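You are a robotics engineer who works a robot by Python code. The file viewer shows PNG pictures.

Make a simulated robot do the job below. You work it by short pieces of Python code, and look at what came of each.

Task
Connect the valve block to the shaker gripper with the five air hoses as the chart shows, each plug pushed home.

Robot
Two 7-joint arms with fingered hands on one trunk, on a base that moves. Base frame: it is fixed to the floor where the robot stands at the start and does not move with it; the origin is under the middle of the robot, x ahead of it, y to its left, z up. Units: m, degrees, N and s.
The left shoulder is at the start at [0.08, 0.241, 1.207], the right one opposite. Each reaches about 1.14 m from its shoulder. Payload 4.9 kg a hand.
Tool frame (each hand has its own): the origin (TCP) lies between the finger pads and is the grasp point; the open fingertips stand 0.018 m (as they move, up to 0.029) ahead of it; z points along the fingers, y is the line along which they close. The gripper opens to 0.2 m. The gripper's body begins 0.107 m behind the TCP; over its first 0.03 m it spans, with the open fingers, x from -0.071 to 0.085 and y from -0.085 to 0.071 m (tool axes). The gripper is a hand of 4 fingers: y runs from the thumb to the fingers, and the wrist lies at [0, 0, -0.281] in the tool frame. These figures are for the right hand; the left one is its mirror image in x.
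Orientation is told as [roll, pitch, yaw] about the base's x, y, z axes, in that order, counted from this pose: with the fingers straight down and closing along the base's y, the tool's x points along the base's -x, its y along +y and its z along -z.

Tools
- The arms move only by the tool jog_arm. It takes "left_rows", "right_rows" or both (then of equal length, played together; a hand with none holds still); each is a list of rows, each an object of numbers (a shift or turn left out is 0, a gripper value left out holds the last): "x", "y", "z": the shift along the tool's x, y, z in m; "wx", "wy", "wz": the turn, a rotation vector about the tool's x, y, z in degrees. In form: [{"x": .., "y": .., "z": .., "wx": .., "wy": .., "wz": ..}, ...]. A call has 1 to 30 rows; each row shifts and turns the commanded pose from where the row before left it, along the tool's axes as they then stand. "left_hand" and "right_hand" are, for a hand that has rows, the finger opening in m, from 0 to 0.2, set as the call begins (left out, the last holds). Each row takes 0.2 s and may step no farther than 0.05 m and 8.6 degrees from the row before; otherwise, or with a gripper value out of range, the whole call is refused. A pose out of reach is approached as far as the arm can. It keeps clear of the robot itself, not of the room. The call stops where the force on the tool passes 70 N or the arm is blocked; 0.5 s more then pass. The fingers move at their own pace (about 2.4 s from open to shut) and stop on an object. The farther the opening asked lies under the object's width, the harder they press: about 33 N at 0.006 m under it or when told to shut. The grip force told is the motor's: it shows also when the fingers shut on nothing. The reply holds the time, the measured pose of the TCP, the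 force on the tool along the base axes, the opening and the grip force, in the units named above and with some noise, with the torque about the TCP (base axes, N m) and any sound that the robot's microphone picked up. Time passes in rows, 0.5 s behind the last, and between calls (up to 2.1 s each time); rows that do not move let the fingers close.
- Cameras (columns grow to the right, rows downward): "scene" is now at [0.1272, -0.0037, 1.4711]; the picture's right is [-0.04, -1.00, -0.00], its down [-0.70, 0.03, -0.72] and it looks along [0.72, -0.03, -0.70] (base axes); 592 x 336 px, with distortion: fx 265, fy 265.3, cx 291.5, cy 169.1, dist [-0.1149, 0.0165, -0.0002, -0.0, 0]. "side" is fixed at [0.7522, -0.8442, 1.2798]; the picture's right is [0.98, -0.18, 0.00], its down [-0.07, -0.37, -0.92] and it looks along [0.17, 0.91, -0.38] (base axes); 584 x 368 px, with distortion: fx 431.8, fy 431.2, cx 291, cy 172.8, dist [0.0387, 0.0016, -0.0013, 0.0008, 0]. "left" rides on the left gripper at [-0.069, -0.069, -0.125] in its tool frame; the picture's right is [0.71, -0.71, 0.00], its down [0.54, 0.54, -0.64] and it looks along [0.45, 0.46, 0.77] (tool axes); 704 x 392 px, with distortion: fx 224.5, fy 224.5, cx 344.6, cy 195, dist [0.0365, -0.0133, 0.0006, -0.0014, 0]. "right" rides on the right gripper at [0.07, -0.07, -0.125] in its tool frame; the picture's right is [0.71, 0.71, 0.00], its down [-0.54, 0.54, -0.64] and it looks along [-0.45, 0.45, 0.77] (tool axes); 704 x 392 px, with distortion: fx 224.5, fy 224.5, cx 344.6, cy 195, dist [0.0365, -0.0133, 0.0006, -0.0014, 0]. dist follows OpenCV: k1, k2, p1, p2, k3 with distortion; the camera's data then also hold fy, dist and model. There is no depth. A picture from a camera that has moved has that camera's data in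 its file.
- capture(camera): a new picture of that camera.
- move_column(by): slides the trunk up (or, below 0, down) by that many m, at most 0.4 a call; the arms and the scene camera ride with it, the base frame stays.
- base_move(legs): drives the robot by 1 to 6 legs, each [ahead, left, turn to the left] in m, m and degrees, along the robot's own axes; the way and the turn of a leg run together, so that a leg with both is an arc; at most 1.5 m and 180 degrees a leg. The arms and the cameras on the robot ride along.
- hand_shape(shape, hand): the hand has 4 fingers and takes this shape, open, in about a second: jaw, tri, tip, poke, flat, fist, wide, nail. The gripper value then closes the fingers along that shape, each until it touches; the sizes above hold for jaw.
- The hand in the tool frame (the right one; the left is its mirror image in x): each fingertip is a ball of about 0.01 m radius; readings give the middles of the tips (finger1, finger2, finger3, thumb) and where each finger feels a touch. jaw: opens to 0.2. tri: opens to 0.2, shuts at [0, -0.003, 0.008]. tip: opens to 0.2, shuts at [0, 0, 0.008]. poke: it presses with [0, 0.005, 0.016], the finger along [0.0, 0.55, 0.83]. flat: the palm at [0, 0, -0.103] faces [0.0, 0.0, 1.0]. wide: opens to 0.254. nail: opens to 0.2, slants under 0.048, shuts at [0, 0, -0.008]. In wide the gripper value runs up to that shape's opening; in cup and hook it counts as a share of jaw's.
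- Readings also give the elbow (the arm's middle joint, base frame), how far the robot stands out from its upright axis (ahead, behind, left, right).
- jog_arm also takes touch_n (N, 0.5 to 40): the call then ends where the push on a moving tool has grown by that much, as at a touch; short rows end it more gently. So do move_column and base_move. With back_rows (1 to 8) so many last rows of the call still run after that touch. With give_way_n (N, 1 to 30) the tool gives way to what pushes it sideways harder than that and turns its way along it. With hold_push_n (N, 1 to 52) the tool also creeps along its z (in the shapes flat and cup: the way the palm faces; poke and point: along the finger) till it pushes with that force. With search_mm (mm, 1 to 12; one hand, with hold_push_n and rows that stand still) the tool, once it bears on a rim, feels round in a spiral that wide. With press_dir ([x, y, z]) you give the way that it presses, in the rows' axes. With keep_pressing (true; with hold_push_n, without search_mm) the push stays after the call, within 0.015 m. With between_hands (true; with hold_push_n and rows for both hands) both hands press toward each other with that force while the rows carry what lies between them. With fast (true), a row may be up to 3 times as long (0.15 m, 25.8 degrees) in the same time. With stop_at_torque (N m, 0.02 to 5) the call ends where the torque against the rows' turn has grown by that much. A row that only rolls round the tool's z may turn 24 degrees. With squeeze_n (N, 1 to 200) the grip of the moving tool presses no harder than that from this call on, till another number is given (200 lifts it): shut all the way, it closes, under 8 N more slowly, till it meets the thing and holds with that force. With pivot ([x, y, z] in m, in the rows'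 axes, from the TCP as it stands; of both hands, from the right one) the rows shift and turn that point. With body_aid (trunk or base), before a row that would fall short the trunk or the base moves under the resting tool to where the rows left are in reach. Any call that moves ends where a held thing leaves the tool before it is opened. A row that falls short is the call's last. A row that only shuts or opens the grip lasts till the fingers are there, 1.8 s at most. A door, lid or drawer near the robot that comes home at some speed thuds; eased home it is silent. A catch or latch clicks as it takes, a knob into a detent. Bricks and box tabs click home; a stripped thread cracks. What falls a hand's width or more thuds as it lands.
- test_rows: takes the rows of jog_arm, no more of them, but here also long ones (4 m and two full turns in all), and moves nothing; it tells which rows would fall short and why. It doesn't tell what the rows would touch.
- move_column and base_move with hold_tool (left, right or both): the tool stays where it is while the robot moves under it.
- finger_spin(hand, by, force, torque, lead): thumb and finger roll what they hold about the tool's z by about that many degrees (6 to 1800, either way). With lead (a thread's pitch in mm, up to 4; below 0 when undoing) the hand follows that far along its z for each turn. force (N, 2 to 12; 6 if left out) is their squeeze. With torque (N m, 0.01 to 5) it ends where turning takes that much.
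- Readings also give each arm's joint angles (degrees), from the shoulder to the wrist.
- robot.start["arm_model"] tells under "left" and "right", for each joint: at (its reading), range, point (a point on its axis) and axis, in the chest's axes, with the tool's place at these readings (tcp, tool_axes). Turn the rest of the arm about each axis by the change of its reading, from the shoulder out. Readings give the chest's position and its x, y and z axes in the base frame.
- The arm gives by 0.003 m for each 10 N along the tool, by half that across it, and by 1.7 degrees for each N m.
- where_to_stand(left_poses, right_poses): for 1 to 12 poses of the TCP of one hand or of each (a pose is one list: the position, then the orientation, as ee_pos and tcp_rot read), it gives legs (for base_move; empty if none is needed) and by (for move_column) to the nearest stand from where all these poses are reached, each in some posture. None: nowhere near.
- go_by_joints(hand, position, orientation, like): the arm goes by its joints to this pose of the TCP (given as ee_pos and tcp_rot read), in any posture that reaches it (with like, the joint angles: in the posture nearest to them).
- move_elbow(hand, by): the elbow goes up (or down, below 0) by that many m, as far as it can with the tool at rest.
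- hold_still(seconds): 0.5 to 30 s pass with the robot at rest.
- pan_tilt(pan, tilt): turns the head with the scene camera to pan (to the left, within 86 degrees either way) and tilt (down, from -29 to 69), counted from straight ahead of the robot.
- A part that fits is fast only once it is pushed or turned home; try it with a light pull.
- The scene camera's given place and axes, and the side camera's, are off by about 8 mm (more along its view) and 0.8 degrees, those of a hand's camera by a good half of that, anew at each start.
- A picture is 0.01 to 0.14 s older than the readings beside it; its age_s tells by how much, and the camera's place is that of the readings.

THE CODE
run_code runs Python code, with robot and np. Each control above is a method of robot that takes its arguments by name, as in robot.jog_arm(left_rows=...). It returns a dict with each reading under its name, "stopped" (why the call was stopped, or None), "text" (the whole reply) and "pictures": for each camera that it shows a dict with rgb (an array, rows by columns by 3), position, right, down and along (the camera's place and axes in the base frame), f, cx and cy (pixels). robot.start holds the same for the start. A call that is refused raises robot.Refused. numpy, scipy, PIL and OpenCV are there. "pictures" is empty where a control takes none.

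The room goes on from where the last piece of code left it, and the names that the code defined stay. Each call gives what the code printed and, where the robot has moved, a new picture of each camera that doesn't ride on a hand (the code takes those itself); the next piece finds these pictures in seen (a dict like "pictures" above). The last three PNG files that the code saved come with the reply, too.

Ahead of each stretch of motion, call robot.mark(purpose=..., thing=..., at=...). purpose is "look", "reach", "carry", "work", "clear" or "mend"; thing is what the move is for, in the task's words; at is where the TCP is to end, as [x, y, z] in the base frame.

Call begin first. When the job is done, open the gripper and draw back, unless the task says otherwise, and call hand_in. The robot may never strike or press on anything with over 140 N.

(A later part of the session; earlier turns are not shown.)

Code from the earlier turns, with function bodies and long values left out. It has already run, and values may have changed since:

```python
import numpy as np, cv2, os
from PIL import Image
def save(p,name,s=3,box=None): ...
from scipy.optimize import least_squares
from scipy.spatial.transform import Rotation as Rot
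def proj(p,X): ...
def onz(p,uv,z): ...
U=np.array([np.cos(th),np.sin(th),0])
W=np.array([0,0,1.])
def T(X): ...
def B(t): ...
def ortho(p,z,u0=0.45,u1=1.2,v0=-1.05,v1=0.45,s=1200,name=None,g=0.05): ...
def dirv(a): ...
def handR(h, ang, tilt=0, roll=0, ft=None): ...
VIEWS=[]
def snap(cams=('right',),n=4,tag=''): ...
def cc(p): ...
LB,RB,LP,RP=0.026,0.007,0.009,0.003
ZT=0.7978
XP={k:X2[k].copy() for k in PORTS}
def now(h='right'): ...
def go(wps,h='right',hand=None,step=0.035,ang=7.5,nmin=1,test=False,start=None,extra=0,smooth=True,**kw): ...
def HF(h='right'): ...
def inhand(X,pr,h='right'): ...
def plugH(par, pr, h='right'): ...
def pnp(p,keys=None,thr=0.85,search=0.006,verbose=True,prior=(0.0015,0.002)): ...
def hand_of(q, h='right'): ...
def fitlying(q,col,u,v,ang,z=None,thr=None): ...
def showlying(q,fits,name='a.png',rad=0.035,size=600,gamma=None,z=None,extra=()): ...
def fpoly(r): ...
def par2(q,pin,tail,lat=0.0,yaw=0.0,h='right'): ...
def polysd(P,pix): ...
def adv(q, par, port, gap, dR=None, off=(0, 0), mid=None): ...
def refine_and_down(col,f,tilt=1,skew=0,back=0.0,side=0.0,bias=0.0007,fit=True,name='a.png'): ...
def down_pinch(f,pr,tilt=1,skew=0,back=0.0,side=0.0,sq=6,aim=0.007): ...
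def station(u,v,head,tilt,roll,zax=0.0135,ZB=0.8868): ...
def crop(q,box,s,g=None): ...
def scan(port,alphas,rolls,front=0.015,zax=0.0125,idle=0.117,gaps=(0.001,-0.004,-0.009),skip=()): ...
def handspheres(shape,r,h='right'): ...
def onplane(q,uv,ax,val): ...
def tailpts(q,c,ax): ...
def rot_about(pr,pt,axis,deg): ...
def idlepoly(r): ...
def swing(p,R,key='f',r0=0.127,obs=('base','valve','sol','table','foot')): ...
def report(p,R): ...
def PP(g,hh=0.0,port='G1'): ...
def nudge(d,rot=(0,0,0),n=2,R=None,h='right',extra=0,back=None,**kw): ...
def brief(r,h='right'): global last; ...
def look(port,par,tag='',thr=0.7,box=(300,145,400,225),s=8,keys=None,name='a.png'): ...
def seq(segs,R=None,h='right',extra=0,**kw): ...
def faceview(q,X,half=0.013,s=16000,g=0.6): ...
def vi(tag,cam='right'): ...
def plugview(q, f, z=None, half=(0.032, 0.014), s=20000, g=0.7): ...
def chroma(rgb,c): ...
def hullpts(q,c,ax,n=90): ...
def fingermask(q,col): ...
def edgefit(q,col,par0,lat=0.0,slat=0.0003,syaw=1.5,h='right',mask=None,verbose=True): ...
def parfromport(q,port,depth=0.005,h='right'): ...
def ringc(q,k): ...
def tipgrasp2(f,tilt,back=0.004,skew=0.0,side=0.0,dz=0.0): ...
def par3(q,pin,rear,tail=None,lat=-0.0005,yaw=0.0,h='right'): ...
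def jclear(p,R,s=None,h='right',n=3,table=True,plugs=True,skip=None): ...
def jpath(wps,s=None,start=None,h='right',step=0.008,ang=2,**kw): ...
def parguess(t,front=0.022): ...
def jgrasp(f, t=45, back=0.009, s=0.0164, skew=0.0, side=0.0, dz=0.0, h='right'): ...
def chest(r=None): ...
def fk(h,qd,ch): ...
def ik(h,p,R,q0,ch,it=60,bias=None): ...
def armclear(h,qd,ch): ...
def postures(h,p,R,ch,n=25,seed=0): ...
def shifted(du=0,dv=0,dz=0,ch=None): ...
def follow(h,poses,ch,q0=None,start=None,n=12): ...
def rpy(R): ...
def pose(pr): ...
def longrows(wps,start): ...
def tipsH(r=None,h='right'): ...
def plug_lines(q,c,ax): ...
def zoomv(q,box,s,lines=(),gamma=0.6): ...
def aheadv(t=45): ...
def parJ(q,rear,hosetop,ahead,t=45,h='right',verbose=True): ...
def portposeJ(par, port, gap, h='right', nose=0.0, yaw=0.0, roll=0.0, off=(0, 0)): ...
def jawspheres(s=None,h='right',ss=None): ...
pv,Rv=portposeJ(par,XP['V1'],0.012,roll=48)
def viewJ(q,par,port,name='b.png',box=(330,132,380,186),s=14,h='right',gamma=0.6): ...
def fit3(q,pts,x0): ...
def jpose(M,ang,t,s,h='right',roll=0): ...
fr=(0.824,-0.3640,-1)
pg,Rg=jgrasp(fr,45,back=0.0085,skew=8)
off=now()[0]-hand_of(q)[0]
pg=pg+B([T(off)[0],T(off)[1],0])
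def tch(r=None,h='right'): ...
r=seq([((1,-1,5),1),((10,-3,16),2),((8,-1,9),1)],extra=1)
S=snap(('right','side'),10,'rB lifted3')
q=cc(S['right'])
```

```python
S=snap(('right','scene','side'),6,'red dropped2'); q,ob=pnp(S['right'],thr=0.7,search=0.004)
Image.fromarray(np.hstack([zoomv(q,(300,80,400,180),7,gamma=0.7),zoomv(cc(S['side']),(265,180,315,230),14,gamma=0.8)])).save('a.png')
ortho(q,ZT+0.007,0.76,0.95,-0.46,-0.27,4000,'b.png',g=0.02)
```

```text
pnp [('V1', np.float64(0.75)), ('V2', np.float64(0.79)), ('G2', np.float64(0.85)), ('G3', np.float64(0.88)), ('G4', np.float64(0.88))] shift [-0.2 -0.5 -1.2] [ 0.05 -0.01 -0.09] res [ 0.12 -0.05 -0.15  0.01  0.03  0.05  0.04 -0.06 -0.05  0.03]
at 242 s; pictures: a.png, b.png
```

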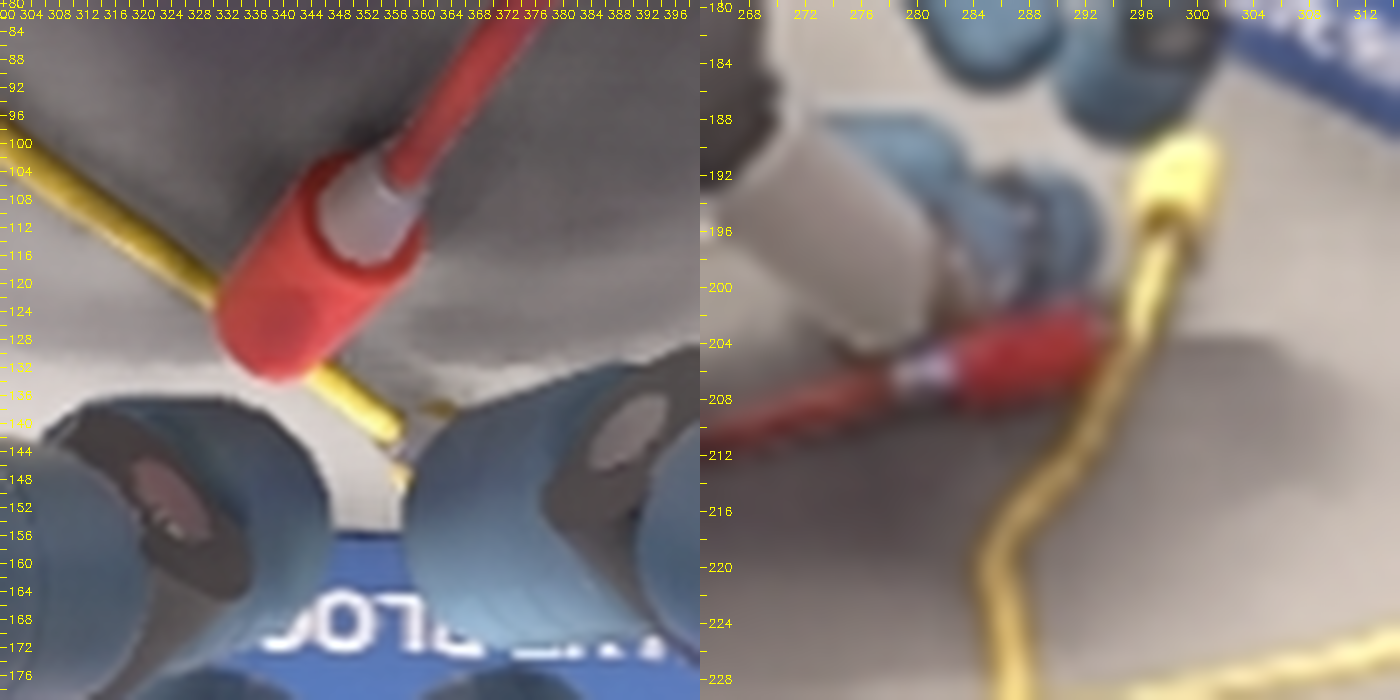

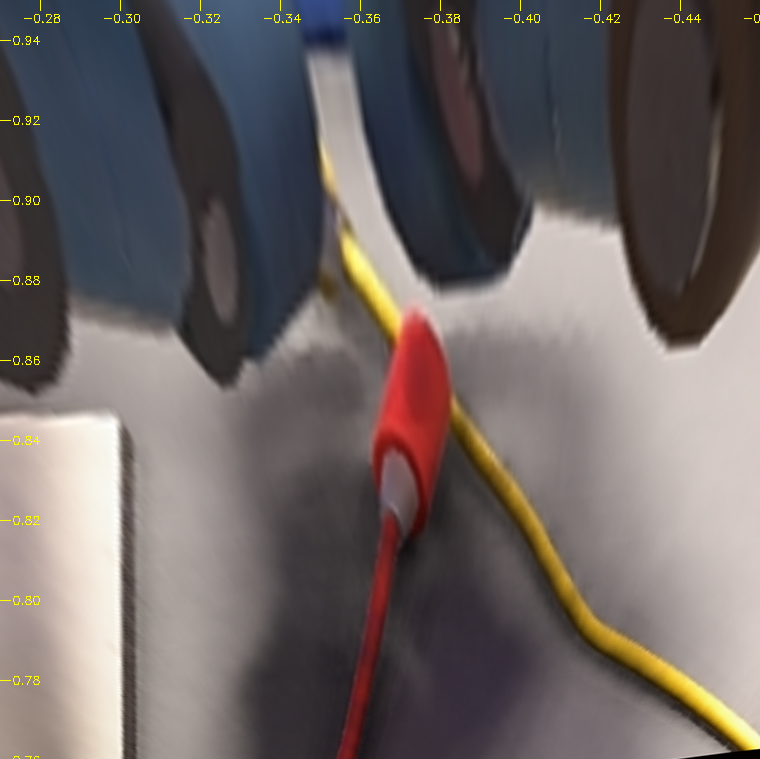

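```python
fr=fitlying(q,'r',0.84,-0.372,-10); print(fr, fitlying(cc(S['side']),'r',*fr))
showlying(q,[fr],rad=0.04,size=600,name='a.png')
ortho(q,ZT+0.002,0.78,0.92,-0.44,-0.32,5000,'b.png',g=0.01)
for t in (30,36):
  for ang in (-9,-4,0,5): print(t,ang,jclear(*jgrasp(fr,t,skew=ang-fr[2]),s=0.017,n=3))
```

```text
(np.float64(0.840895467941602), np.float64(-0.3730503755157097), np.float64(-13.372670169041662)) (np.float64(0.843196769832266), np.float64(-0.37717994936071425), np.float64(-26.947920461201733))
30 -9 [(0.7, 'table', 'LL2'), (3.1, 'chart', 'palm'), (29.8, 'foot', 'LL1')]
30 -4 [(0.7, 'table', 'LL2'), (6.3, 'chart', 'palm'), (31.9, 'foot', 'LL1')]
30 0 [(0.7, 'table', 'LL2'), (9.8, 'chart', 'palm'), (33.8, 'foot', 'LL1')]
30 5 [(0.7, 'table', 'LL2'), (14.6, 'chart', 'palm'), (36.4, 'foot', 'LL1')]
36 -9 [(-2.4, 'chart', 'palm'), (0.7, 'table', 'LL2'), (26.1, 'foot', 'LL1')]
36 -4 [(0.7, 'table', 'LL2'), (3.0, 'chart', 'palm'), (28.6, 'foot', 'LL1')]
36 0 [(0.7, 'table', 'LL2'), (8.3, 'chart', 'palm'), (30.9, 'foot', 'LL1')]
36 5 [(0.7, 'table', 'LL2'), (12.5, 'chart', 'palm'), (34.1, 'foot', 'LL1')]
at 242 s; pictures: a.png, b.png
```

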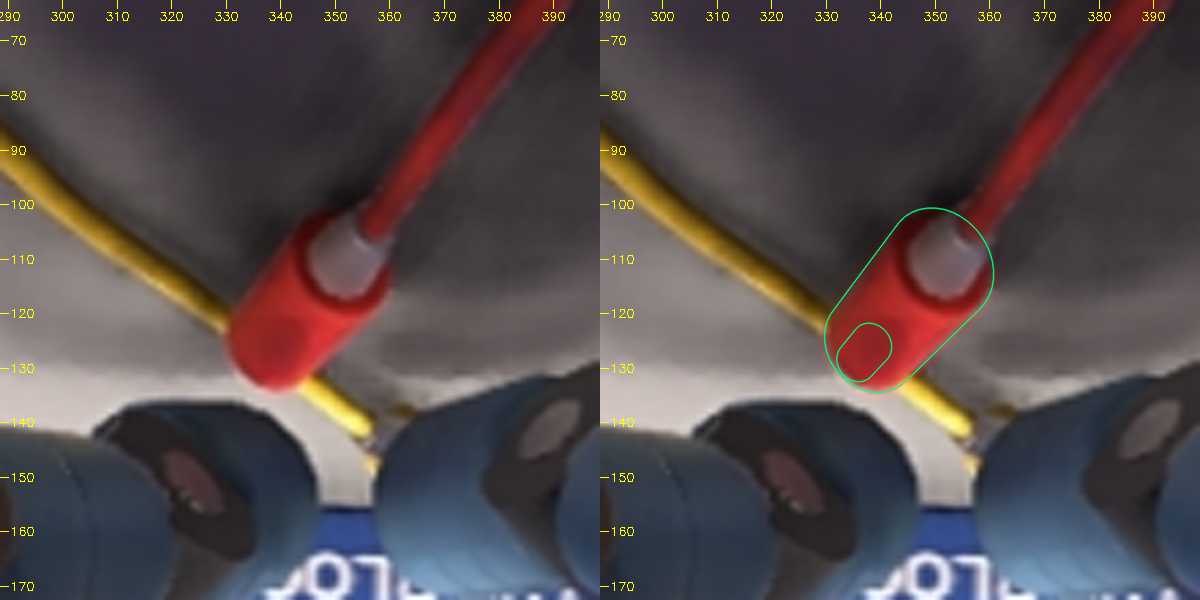

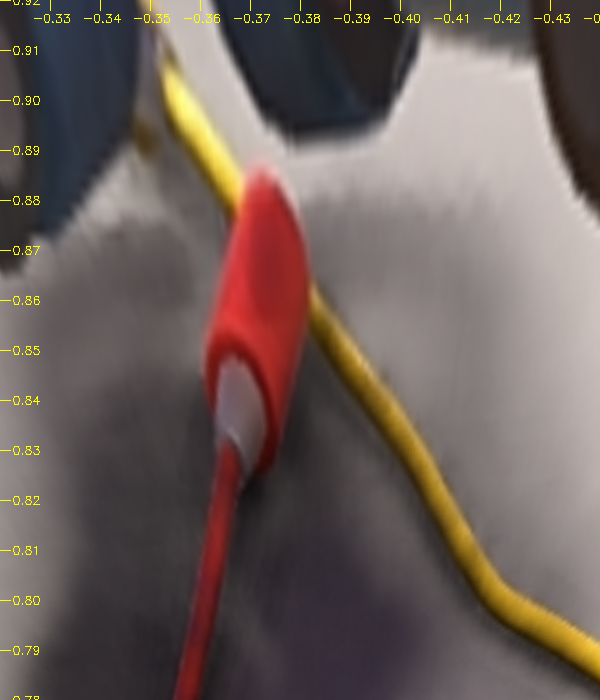

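```python
def jgrasp(f,t=35,back=0.009,s=0.0164,skew=0.0,side=0.0,dz=0.0,h='right'):
    R=handR(h,f[2]+skew,t); M=B([f[0],f[1],0])-back*dirv(f[2])+side*dirv(f[2]+90)+W*(0.7988+0.0117+dz)
    return M-R@HF(h)@np.array([-s,0,-0.008]),R
fr=(0.8412,-0.3733,-13)
pg,Rg=jgrasp(fr,35,back=0.009,skew=10)
off=now()[0]-hand_of(q)[0]; print('reading minus vision',T(off)*1000)
pg=pg+B([T(off)[0],T(off)[1],0])
print(jpath([(pg+W*0.012,Rg),(pg,Rg)],s=0.017))
robot.mark(purpose='mend',thing='dropped red hose plug',at=[float(x) for x in pg])
r=go([(pg+W*0.013,Rg),(pg+W*0.006,Rg),(pg-W*0.003,Rg)],hand=0.030,step=0.004,ang=4,touch_n=3.5)
print(tipsH(),tch())
S=snap(('right',),6,'rB down3'); q,ob=pnp(S['right'],thr=0.7,search=0.004)
f1=fitlying(q,'r',*fr); print(f1); pr=hand_of(q)
print('rear in hand',np.round(inhand(B([f1[0],f1[1],ZT+RB])-dirv(f1[2])*LB/2,pr)*1000,1))
Image.fromarray(zoomv(q,(322,122,382,182),13,gamma=0.6)).save('a.png')
```

```text
reading minus vision [0.2297 0.5115 1.3306]
[(-0.3, 'table', 'LL2', 1.0), (4.0, 'chart', 'palm', 0.89), (28.9, 'foot', 'LL1', 1.0), (87.5, 'gusset-0.2', 'palm', 0.89), (90.2, 'valve', 'UL1', 0.89)]
t 243.9 stop stopped in row 9 (right hand): the force on the tool changed by as much as was asked; the commanded pose now lies on the row's line, as far along as the tool got | T [ 0.8436 -0.3707  0.8282] rpy [26.3, -23.8, -25.5] F [0.  1.1 1.9] M [ 0.01 -0.04  0.05] open 0.0305 grip 0.0 q [25.5, 19.2, -64.2, 112.0, -6.6, -94.4, -2.2] elb [ 0.41 -0.64  0.9 ] {'right_touch': [None, None, None, [0.0053, -0.0251, 0.0185]], "right joints allow a turn about the tool's z of": [180.0, -260.0], 'stopped in row 9 (right hand)': "the force on the tool changed by as much as was asked; the commanded pose now lies on the row's line, as far along as the tool got"}
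 settled [ 0.8418 -0.3705  0.8286] err [0.3 0.7 5.2] [ 0.16  0.01 -0.12]
[[-17.7  17.9  -7.6]
 [ 17.   17.1  -8.1]
 [ 17.6 -17.2  -7.8]
 [-16.3 -17.3  -8.6]] [None, None, None, [-21.5, -14.0, -18.5]]
pnp [('V2', np.float64(0.89)), ('V4', np.float64(0.88)), ('G3', np.float64(0.9)), ('G4', np.float64(0.91)), ('G5', np.float64(0.9))] shift [ 0.3 -1.2 -1.1] [ 0.02 -0.11 -0.08] res [ 0.   -0.09 -0.05  0.1   0.12 -0.1   0.02 -0.01 -0.1   0.09]
(np.float64(0.8421541908667125), np.float64(-0.3730655223971293), np.float64(-10.172849144488433))
rear in hand [-23.4   0.6 -11.3]
at 244 s; pictures: scene, side, a.png
```

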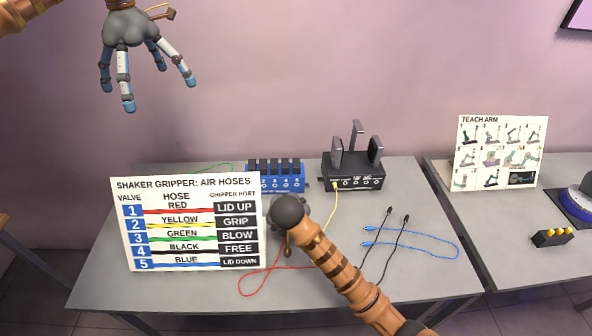

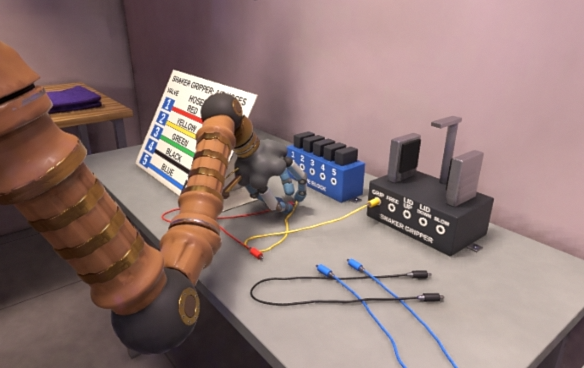

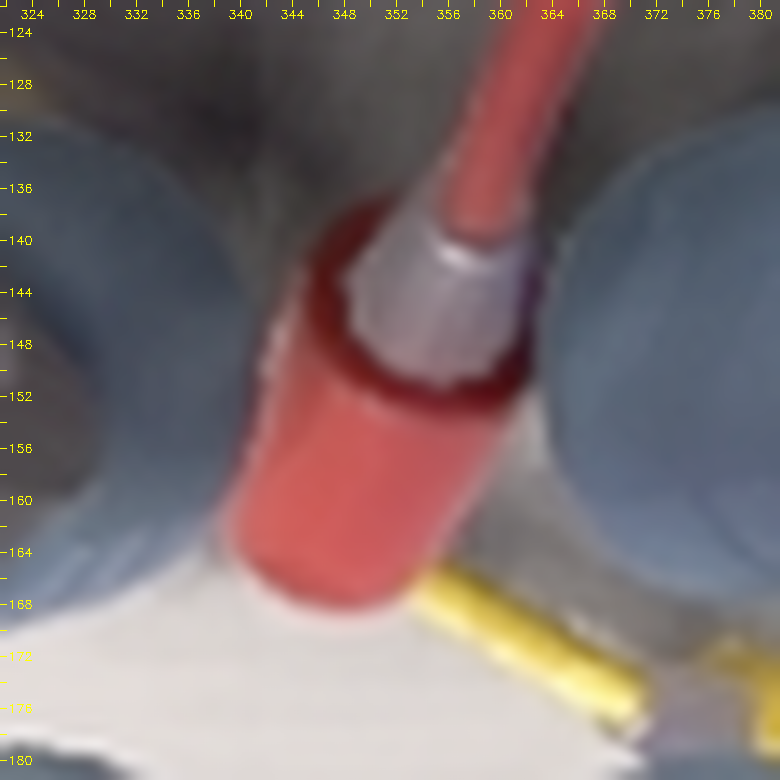

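```python
r=seq([((0,0,-6),1),((0,0,-4.5),1)],extra=4,right_hand=0.016,squeeze_n=18)
print(tipsH(),tch())
S=snap(('right','side'),6,'rB pinched3'); q=cc(S['right'])
Image.fromarray(np.hstack([zoomv(q,(322,127,382,187),12,gamma=0.5),crop(S['side'],(245,170,325,250),9)])).save('a.png')
```

```text
t 245.5 T [ 0.842  -0.372   0.8217] [26.4, -23.9, -25.5] F [-1.9 -1.7 10.8] M [-0.08  0.09  0.02] open 0.023 grip 4.2 stop None heard None
   touch [[15.3, -1.7, 6.5], None, None, [5.4, -13.2, 11.4]] tips [[18.8, 5.8, 5.1], [-0.2, 13.4, 3.7], [-14.5, -2.3, 3.7], [-0.1, -15.5, 4.2]]
[[ -9.2  17.4  -5.1]
 [  9.6   9.3  -3.7]
 [  8.6 -11.9  -3.7]
 [-10.9 -11.   -4.2]] [[-12.0, 9.6, -6.5], None, None, [-13.2, -5.5, -11.4]]
at 245 s; pictures: scene, side, a.png
```

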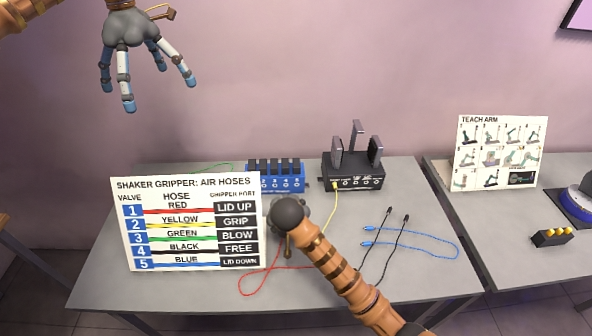

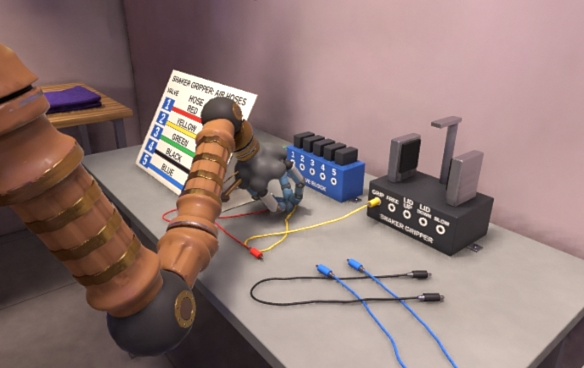

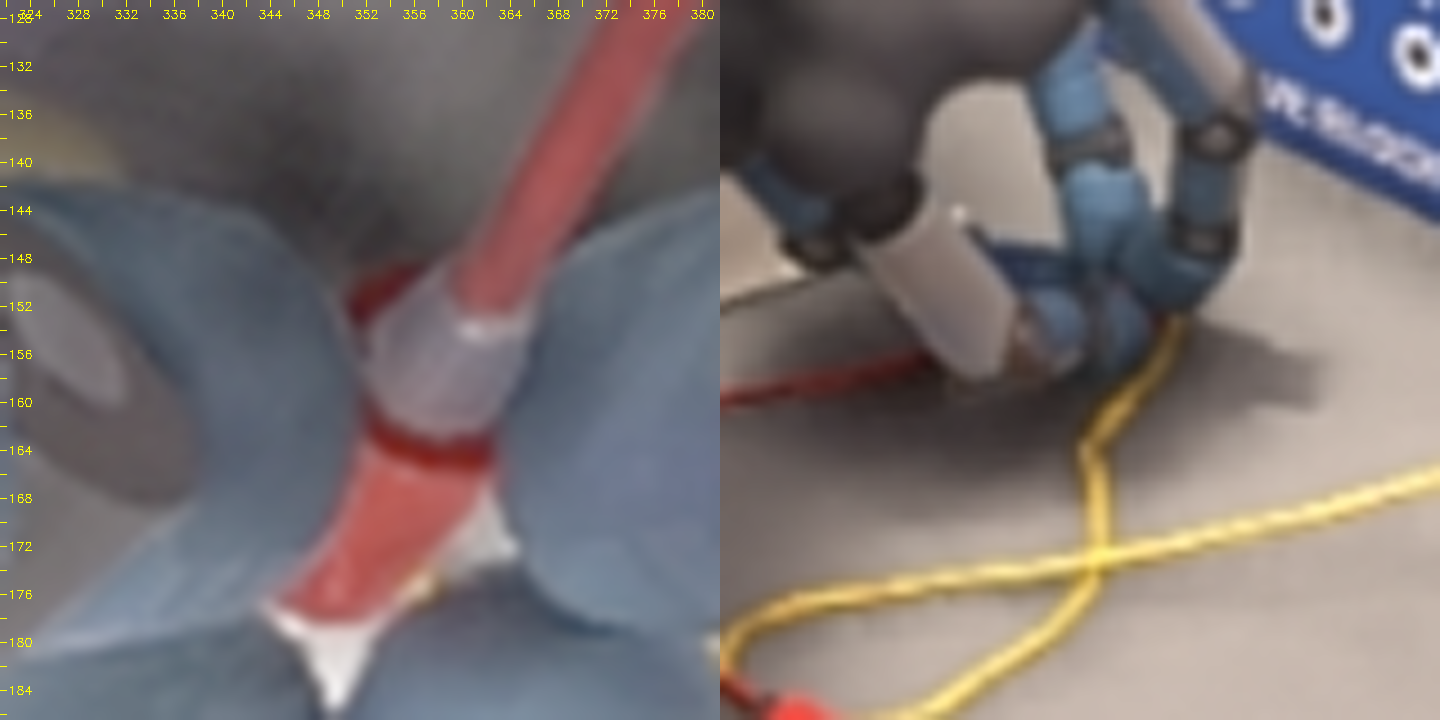

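```python
robot.mark(purpose='carry',thing='red hose plug to valve port 1',at=[float(x) for x in pv])
r=seq([((0,0,6),3),((0,-2,8),2)],extra=3)
print(tipsH(),tch())
S=snap(('right','side'),8,'rB lifted4'); q=cc(S['right'])
Image.fromarray(np.hstack([zoomv(q,(322,127,382,187),12,gamma=0.5),crop(S['side'],(245,170,325,250),9)])).save('a.png')
```

```text
t 247.2 T [ 0.8428 -0.3717  0.8313] [26.4, -23.8, -25.5] F [-0.1 -0.  -0.2] M [-0.01  0.03 -0.01] open 0.0208 grip 8.4 stop None heard None
   touch [[13.6, -1.0, 7.4], None, None, [4.8, -11.7, 9.6]] tips [[16.9, 3.8, 6.2], [1.2, 10.2, 4.6], [-11.6, -0.9, 2.6], [-0.1, -17.1, 7.0]]
[[ -9.3  14.6  -6.2]
 [  6.4   8.1  -4.6]
 [  7.6  -8.8  -2.6]
 [-12.  -12.2  -7. ]] [[-10.3, 8.9, -7.4], None, None, [-11.7, -4.9, -9.6]]
at 247 s; pictures: scene, side, a.png
```

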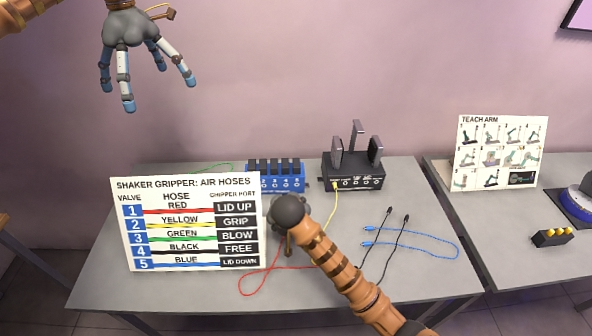

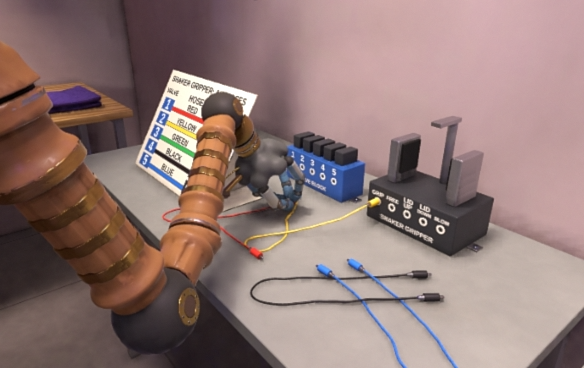

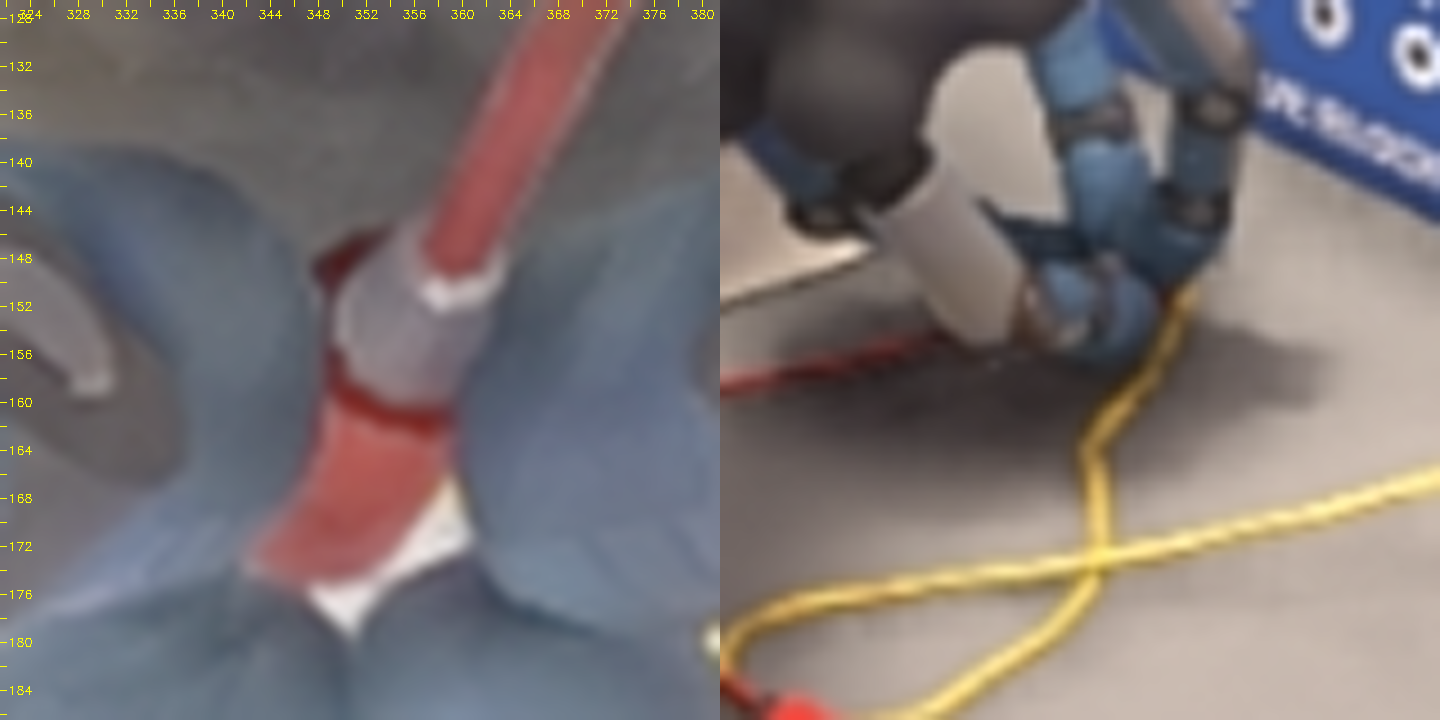

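```python
r=robot.hold_still(seconds=3); brief(r)
print(tipsH(),tch())
S=snap(('right',),8,'rB lifted5'); q=cc(S['right'])
Image.fromarray(np.hstack([zoomv(cc(VIEWS[vi('rB lifted4')]),(338,138,374,182),18,gamma=0.5),zoomv(q,(338,138,374,182),18,gamma=0.5)])).save('a.png')
```

```text
t 250.2 T [ 0.8428 -0.3717  0.8312] [26.4, -23.8, -25.5] F [ 0.1 -0.   0.1] M [-0.01  0.    0.  ] open 0.0208 grip 8.3 stop None heard None
   touch [[13.4, -1.3, 8.3], None, None, [4.7, -11.8, 9.0]] tips [[16.3, 3.5, 6.3], [1.7, 9.9, 3.0], [-11.6, -0.9, 2.6], [0.1, -16.8, 6.7]]
[[ -9.1  14.   -6.3]
 [  5.8   8.2  -3. ]
 [  7.6  -8.8  -2.6]
 [-12.  -11.8  -6.7]] [[-10.4, 8.6, -8.3], None, None, [-11.7, -5.0, -9.0]]
at 250 s; pictures: scene, side, a.png
```

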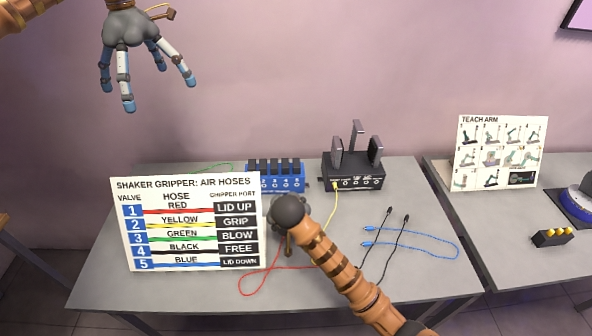

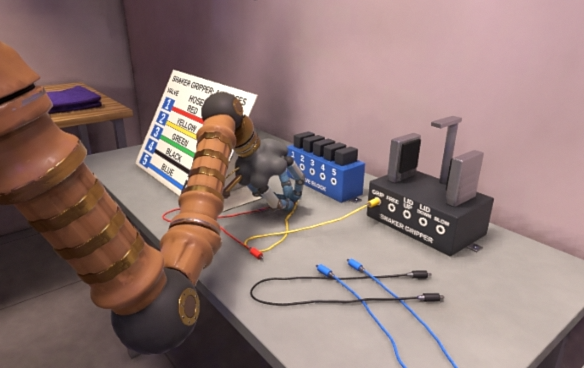

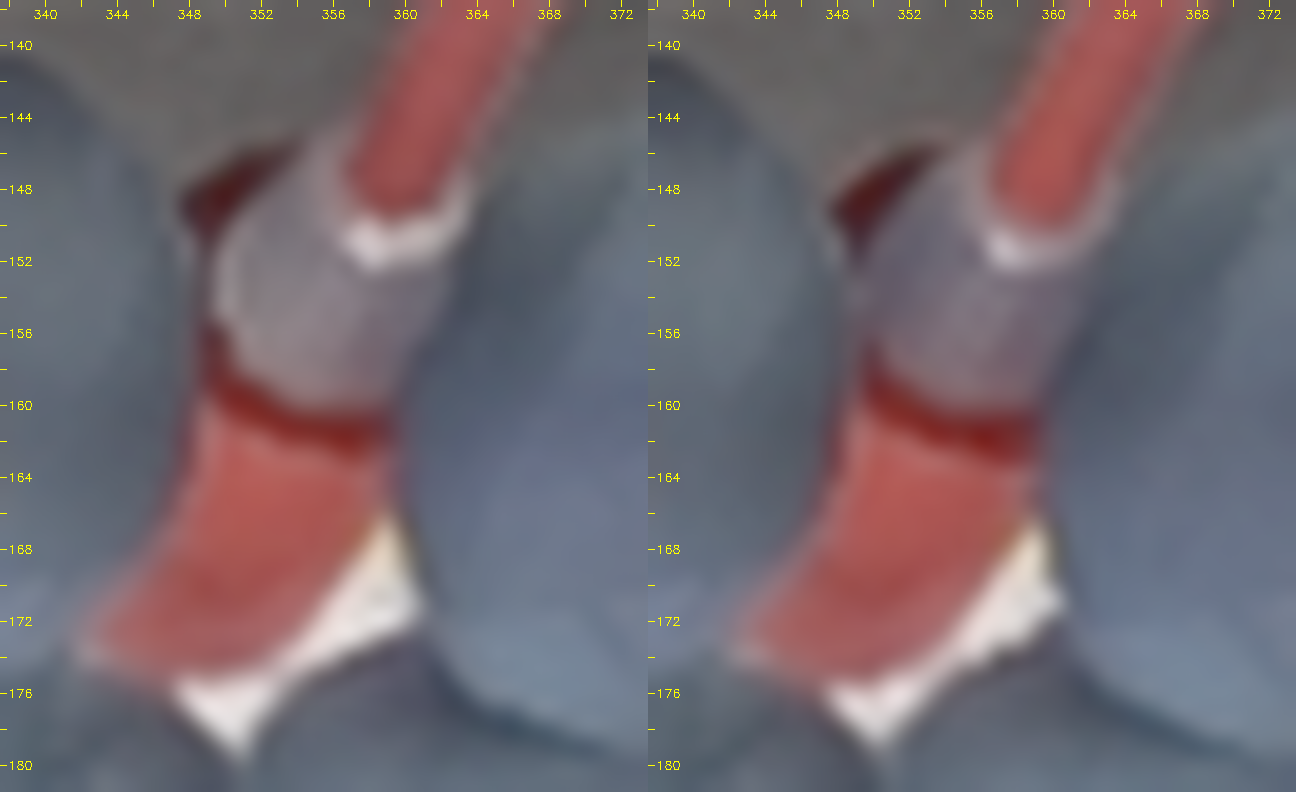

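```python
def poly_sd(poly,pts):
    pl=np.asarray(poly,np.float32).reshape(-1,1,2)
    return np.array([-cv2.pointPolygonTest(pl,(float(x),float(y)),True) for x,y in pts])
def circ2(q,c,ax,r,n=90):
    e1=np.cross(ax,W); e1/=np.linalg.norm(e1); e2=np.cross(ax,e1); a=np.linspace(0,2*np.pi,n)
    return proj(q,c+r*(np.cos(a)[:,None]*e1+np.sin(a)[:,None]*e2))
def fitJ(q,sil,ring,tailb,hose,par0,t,ahead,h='right',sa=0.002):
    pr=hand_of(q,h); a0=aheadv(t)
    def f(x):
        par=np.r_[x[:3]/1000,x[3:]]; c,ax=plugH(par,pr,h); rear=c-ax*LB/2; e=[]
        if sil:
            hull=cv2.convexHull(np.vstack([circ2(q,rear+ax*0.0005,ax,0.007),circ2(q,c+ax*(LB/2-0.0005),ax,0.007)]).astype(np.float32)*50)[:,0]
            e+=list(poly_sd(hull,np.array(sil)*50)/50/0.25)
        if ring: e+=list(poly_sd(circ2(q,rear,ax,0.0066)*50,np.array(ring)*50)/50/0.3)
        if tailb: e+=list(poly_sd(circ2(q,rear,ax,0.00475)*50,np.array(tailb)*50)/50/0.3)
        if hose: e+=list((proj(q,rear-ax*0.0105)[0]-np.array(hose))/0.35)
        e.append((inhand(rear,pr,h)@a0-ahead)/sa)
        return np.array(e)
    s=least_squares(f,np.r_[par0[:3]*1000,par0[3:]],diff_step=None,x_scale=1.0,jac='3-point',method='trf',**{}) if False else least_squares(f,np.r_[par0[:3]*1000,par0[3:]],jac=lambda x:np.array([(f(x+d)-f(x-d))/0.1 for d in np.eye(5)*0.05]).T)
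    par=np.r_[s.x[:3]/1000,s.x[3:]]; c,ax=plugH(par,pr,h); a=ax@pr[1]@HF(h)
    print('par',np.round(s.x,1),'side angle %.1f'%np.degrees(np.arcsin(a[1])),'rear',np.round(inhand(c-ax*LB/2,pr,h)*1000,1),'ahead %.1f'%(1000*inhand(c-ax*LB/2,pr,h)@a0),'res',np.round(s.fun,1))
    return par
print('ahead at down3',np.array([-23.4,0.6,-11.3])@aheadv(35))
par0=np.r_[np.array([-0.019,0.002,-0.011])+aheadv(35)*LB+[0,-0.004,0],-11,-35]
par=fitJ(q,[(348,175.3),(350.5,174.7),(353,173.0),(355.5,170.0),(357.5,167.0),(349,147.8),(351,146.3),(353.5,145.4)],[(350,160.3),(353,162.3),(356,163.2),(358.5,163.2)],[(350.3,157),(352,159),(355,160.4),(358,160.4)],(359.5,146.8),par0,35,-0.0095)
e=viewJ(q,par,XP['V1'],box=(338,138,374,182),s=18,gamma=0.5)
def jawspheres(s=None,h='right',ss=None):
    S=[];N=[]
    for nm,sf,sl in [('UL',1,1),('UR',1,-1),('LL',-1,1),('LR',-1,-1)]:
        if s is None:
            tip=np.array(GT[nm])/1000
            P=fpoly(0.020).copy(); Q=np.c_[sf*P[:,0]/2**.5,sl*P[:,0]/2**.5,-P[:,1]]
            Q+=np.outer([0,0.15 if sf>0 else 0.4,0.65 if sf>0 else 0.85,1],tip-Q[3])
        else:
            P=fpoly(s*2**.5); Q=np.c_[sf*P[:,0]/2**.5,sl*P[:,0]/2**.5,-P[:,1]]
        for i in range(3):
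            for t in np.linspace(0,1,14 if i<2 else 6): S.append(list(Q[i]+t*(Q[i+1]-Q[i]))+[0.0103]); N.append(nm+str(i))
    for z,rr in [(-0.113,0.059),(-0.13,0.059),(-0.145,0.055),(-0.16,0.042)]:
        for a in np.arange(0,360,12): S.append([rr*np.cos(np.radians(a)),rr*np.sin(np.radians(a)),-z,0.010]); N.append('palm')
    for z in np.arange(-0.17,-0.29,-0.015): S.append([0,0,-z,0.040]); N.append('wrist')
    S.append([0,0,0.281,0.055]); N.append('wristball')
    S.append([-0.105,0,0.133,0.020]); N.append('cam')
    for t in np.linspace(0,1,6): S.append([-0.04-0.065*t,0,0.195-0.055*t,0.012]); N.append('strut')
    S=np.array(S); S[:,:3]=S[:,:3]@HF(h).T
    return S,N
GT=dict(LL=(-9.2,14.2,-6.3),UL=(6,8.2,-3.2),UR=(7.5,-8.8,-2.8),LR=(-12,-12,-6.8))
for roll in (20,30,40):
  for nose in (0,4):
    print(roll,nose,[jclear(*portposeJ(par,XP['V1'],g,roll=roll,nose=nose),n=2) for g in (0.008,-0.009)])
```

```text
ahead at down3 -12.686744105595587
par [  4.8  -3.6 -28.5 -16.9 -34.7] side angle -13.8 rear [-15.7   2.6 -13.7] ahead -5.0 res [-0.3 -0.3 -0.1 -0.  -1.5 -2.3 -1.1  0.3 -0.4 -0.1  0.6  1.2 -0.5 -0.1 -0.1  0.2  1.9  2.6  2.3]
tip-port (u,v,z) mm [ -91.7 -132.6  -37.5] axis yaw -17.0 pitch -1.0
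20 0 [[(2.9, 'chart', 'wrist'), (9.9, 'valve', 'UR1')], [(-7.1, 'valve', 'UR1'), (4.5, 'sol3', 'UR0')]]
20 4 [[(1.1, 'chart', 'wrist'), (12.9, 'valve', 'UR1')], [(-4.1, 'valve', 'UR1'), (7.5, 'chart', 'wrist')]]
30 0 [[(8.7, 'valve', 'UR1'), (21.5, 'sol3', 'UR0')], [(-8.1, 'valve', 'UR1'), (4.5, 'sol3', 'UR0')]]
30 4 [[(11.7, 'valve', 'UR1'), (23.2, 'gusset-0.2', 'LL0')], [(-5.3, 'valve', 'UR1'), (7.9, 'sol3', 'UR0')]]
40 0 [[(8.0, 'valve', 'UR0'), (22.3, 'sol3', 'UR0')], [(-9.0, 'valve', 'UR0'), (6.2, 'sol3', 'UR0')]]
40 4 [[(10.4, 'valve', 'UR0'), (16.9, 'table', 'LR0')], [(-6.6, 'valve', 'UR0'), (8.7, 'sol3', 'UR0')]]
at 250 s; pictures: b.png
```

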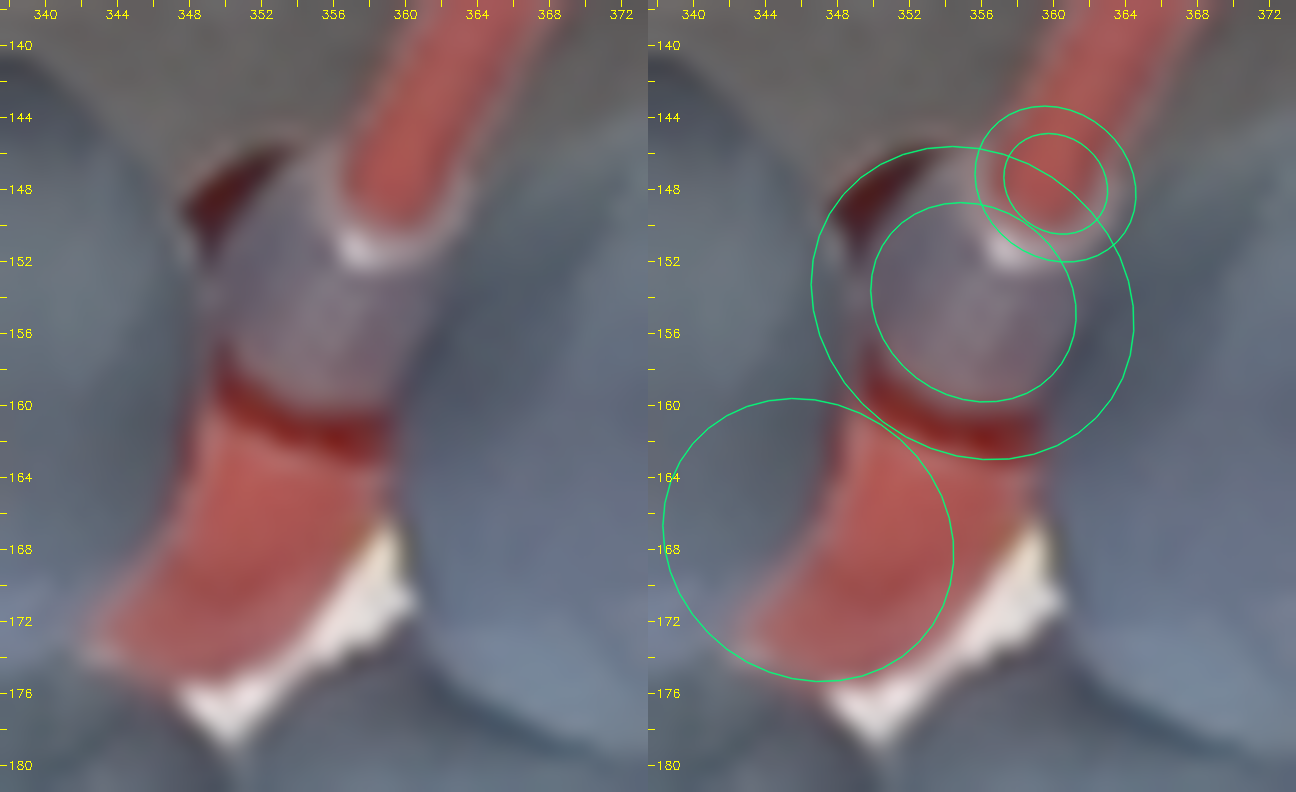

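```python
for tag,uv in (('rB down3',(354.6,144.6)),('rB pinched3',(358.3,156.9))):
    q_,_=pnp(VIEWS[vi(tag)],thr=0.7,search=0.004,verbose=False); X=onz(q_,uv,ZT+RB).ravel(); pr=hand_of(q_)
    print(tag,np.round(T(X),4),np.round(inhand(X,pr)*1000,1),'ahead %.1f'%(1000*inhand(X,pr)@aheadv(35)),np.round(T(pr[0]),4))
par=fitJ(q,[(348,175.3),(350.5,174.7),(353,173.0),(355.5,170.0),(357.5,167.0)],[(350,160.3),(353,162.3),(356,163.2),(358.5,163.2),(349,147.8),(351,146.3),(353.5,145.4)],[(350.3,157),(352,159),(355,160.4),(358,160.4)],(359.5,146.8),par0,35,-0.008,sa=0.001)
def tipat(par,X,R,h='right'):
    c,ax=plugH(par,(np.zeros(3),R),h); return X-(c+ax*(LB/2+LP)),R
def attR(skew,t,roll,h='right'): return Rot.from_rotvec(U*np.radians(roll)).as_matrix()@handR(h,skew,t)
for sk,t in ((14,35),(9,38),(7,40),(4,42)):
    for roll in (25,33,42):
        R=attR(sk,t,roll); ax=T(plugH(par,(np.zeros(3),R))[1])
        print(sk,t,roll,'mis %.1f'%np.degrees(np.arccos(ax[0])),[jclear(*tipat(par,XP['V1']-U*g,R),n=2) for g in (0.008,-0.009)])
```

```text
rB down3 [ 0.8276 -0.3698  0.8048] [-24.9   1.5 -10.3] ahead -14.5 [ 0.842  -0.3721  0.8275]
rB pinched3 [ 0.8316 -0.3678  0.8048] [-17.6   4.1  -6.8] ahead -10.5 [ 0.8418 -0.3725  0.8205]
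par [  3.4  -3.6 -26.6 -16.7 -35. ] side angle -13.6 rear [-17.    2.5 -11.7] ahead -7.2 res [-0.2 -0.1  0.1  0.1 -1.4 -0.7 -0.1  0.6  1.3 -1.4 -0.9 -0.1 -0.7 -0.2  0.1  0.4  1.8  2.   0.8]
14 35 25 mis 1.2 [[(6.2, 'valve', 'UR1'), (18.0, 'sol3', 'UR0')], [(-10.4, 'valve', 'UR1'), (1.0, 'sol3', 'UR0')]]
14 35 33 mis 1.2 [[(4.8, 'valve', 'UR0'), (18.0, 'sol3', 'UR0')], [(-11.6, 'valve', 'UR1'), (1.0, 'sol3', 'UR0')]]
14 35 42 mis 1.2 [[(4.5, 'valve', 'UR0'), (19.7, 'sol3', 'UR0')], [(-12.5, 'valve', 'UR0'), (4.8, 'sol3', 'UR0')]]
9 38 25 mis 4.9 [[(3.1, 'chart', 'wrist'), (12.1, 'valve', 'UR1')], [(-4.9, 'valve', 'UR1'), (8.6, 'sol2', 'UR1')]]
9 38 33 mis 4.9 [[(12.1, 'valve', 'UR1'), (18.5, 'chart', 'cam')], [(-4.9, 'valve', 'UR1'), (8.7, 'sol3', 'UR1')]]
9 38 42 mis 4.9 [[(12.1, 'valve', 'UR1'), (21.8, 'table', 'LR0')], [(-4.9, 'valve', 'UR1'), (11.5, 'sol3', 'UR0')]]
7 40 25 mis 7.6 [[(-4.5, 'chart', 'wrist'), (14.1, 'valve', 'UR1')], [(-2.9, 'valve', 'UR1'), (1.6, 'chart', 'wrist')]]
7 40 33 mis 7.6 [[(13.9, 'chart', 'strut'), (14.1, 'valve', 'UR1')], [(-2.9, 'valve', 'UR1'), (12.5, 'sol3', 'UR1')]]
7 40 42 mis 7.6 [[(14.1, 'valve', 'UR1'), (20.4, 'foot', 'LR0')], [(-2.9, 'valve', 'UR1'), (15.3, 'sol3', 'UR0')]]
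4 42 25 mis 11.2 [[(-15.0, 'chart', 'wrist'), (16.4, 'valve', 'UR1')], [(-9.5, 'chart', 'wrist'), (-0.6, 'valve', 'UR1')]]
4 42 33 mis 11.2 [[(5.5, 'chart', 'wrist'), (16.4, 'valve', 'UR1')], [(-0.6, 'valve', 'UR1'), (12.4, 'chart', 'wrist')]]
4 42 42 mis 11.2 [[(14.0, 'chart', 'strut'), (16.4, 'valve', 'UR1')], [(-0.6, 'valve', 'UR1'), (16.5, 'sol1', 'UL1')]]
at 250 s; pictures: none, as the robot has not moved
```

```python
par=fitJ(q,[(348,175.3),(350.5,174.7),(353,173.0),(355.5,170.0),(357.5,167.0)],[(350,160.3),(353,162.3),(356,163.2),(358.5,163.2),(349,147.8),(351,146.3),(353.5,145.4)],[(350.3,157),(352,159),(355,160.4),(358,160.4)],(359.5,146.8),par0,35,-0.009,sa=0.0003)
RV=attR(7,40,38); pv,_=tipat(par,XP['V1']-U*0.008,RV); pv=pv+B([0.0003,0.001,0.001])
wps=[(B([0.865,-0.365,0.858]),attR(5,36,10)),(B([0.905,-0.315,0.866]),attR(10,39,32)),(pv,RV)]
pc=jpath(wps); print(pc); assert pc[1][0]>6
robot.mark(purpose='carry',thing='red hose plug to valve port 1',at=[float(x) for x in pv])
r=go(wps,step=0.015,ang=4)
print(tipsH(),tch())
S=snap(('right','side'),8,'V1 pre2'); q,ob=pnp(S['right'],thr=0.7,search=0.004)
save(q,'a.png',2)
e=viewJ(q,par,XP['V1'],box=(330,136,376,190),s=15,gamma=0.55)
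```

```text
par [  2.4  -3.7 -25.2 -16.8 -35.3] side angle -13.6 rear [-17.9   2.4 -10.1] ahead -8.9 res [-0.3 -0.1  0.1 -0.1 -1.7 -0.8 -0.3  0.4  1.  -1.8 -1.4 -0.7 -0.7 -0.2 -0.   0.2  2.2  1.8  0.4]
[(9.3, 'chart', 'palm', 0.04), (12.1, 'valve', 'UR1', 1.0), (12.6, 'table', 'LR2', 0.04), (25.3, 'foot', 'LR0', 1.0), (27.9, 'gusset-0.2', 'LL0', 1.0)]
t 253.6 stop None | T [ 0.9287 -0.254   0.8621] rpy [56.1, 1.6, -22.8] F [-0.9  1.2  1.3] M [-0.01  0.03 -0.03] open 0.0197 grip 8.1 q [23.3, 20.2, -55.0, 101.9, 20.5, -56.5, -1.0] elb [ 0.42 -0.63  0.9 ] {'right_touch': [[0.0118, 0.0003, 0.0067], None, None, [0.0048, -0.0116, 0.0094]], "right joints allow a turn about the tool's z of": [190.0, -310.0]}
 settled [ 0.9262 -0.2558  0.8634] err [-1.4 -1.9  0.2] [-0.34 -0.09  0.28]
[[ -7.5  15.4  -6.1]
 [  6.9   7.2  -3.3]
 [  7.6  -8.8  -2.6]
 [-11.1 -11.2  -6.9]] [[-8.1, 8.6, -6.7], None, None, [-11.6, -4.8, -9.4]]
no rings
tip-port (u,v,z) mm [-9.1 -0.8  1.2] axis yaw -7.1 pitch -1.3
at 254 s; pictures: scene, side, a.png, b.png
```

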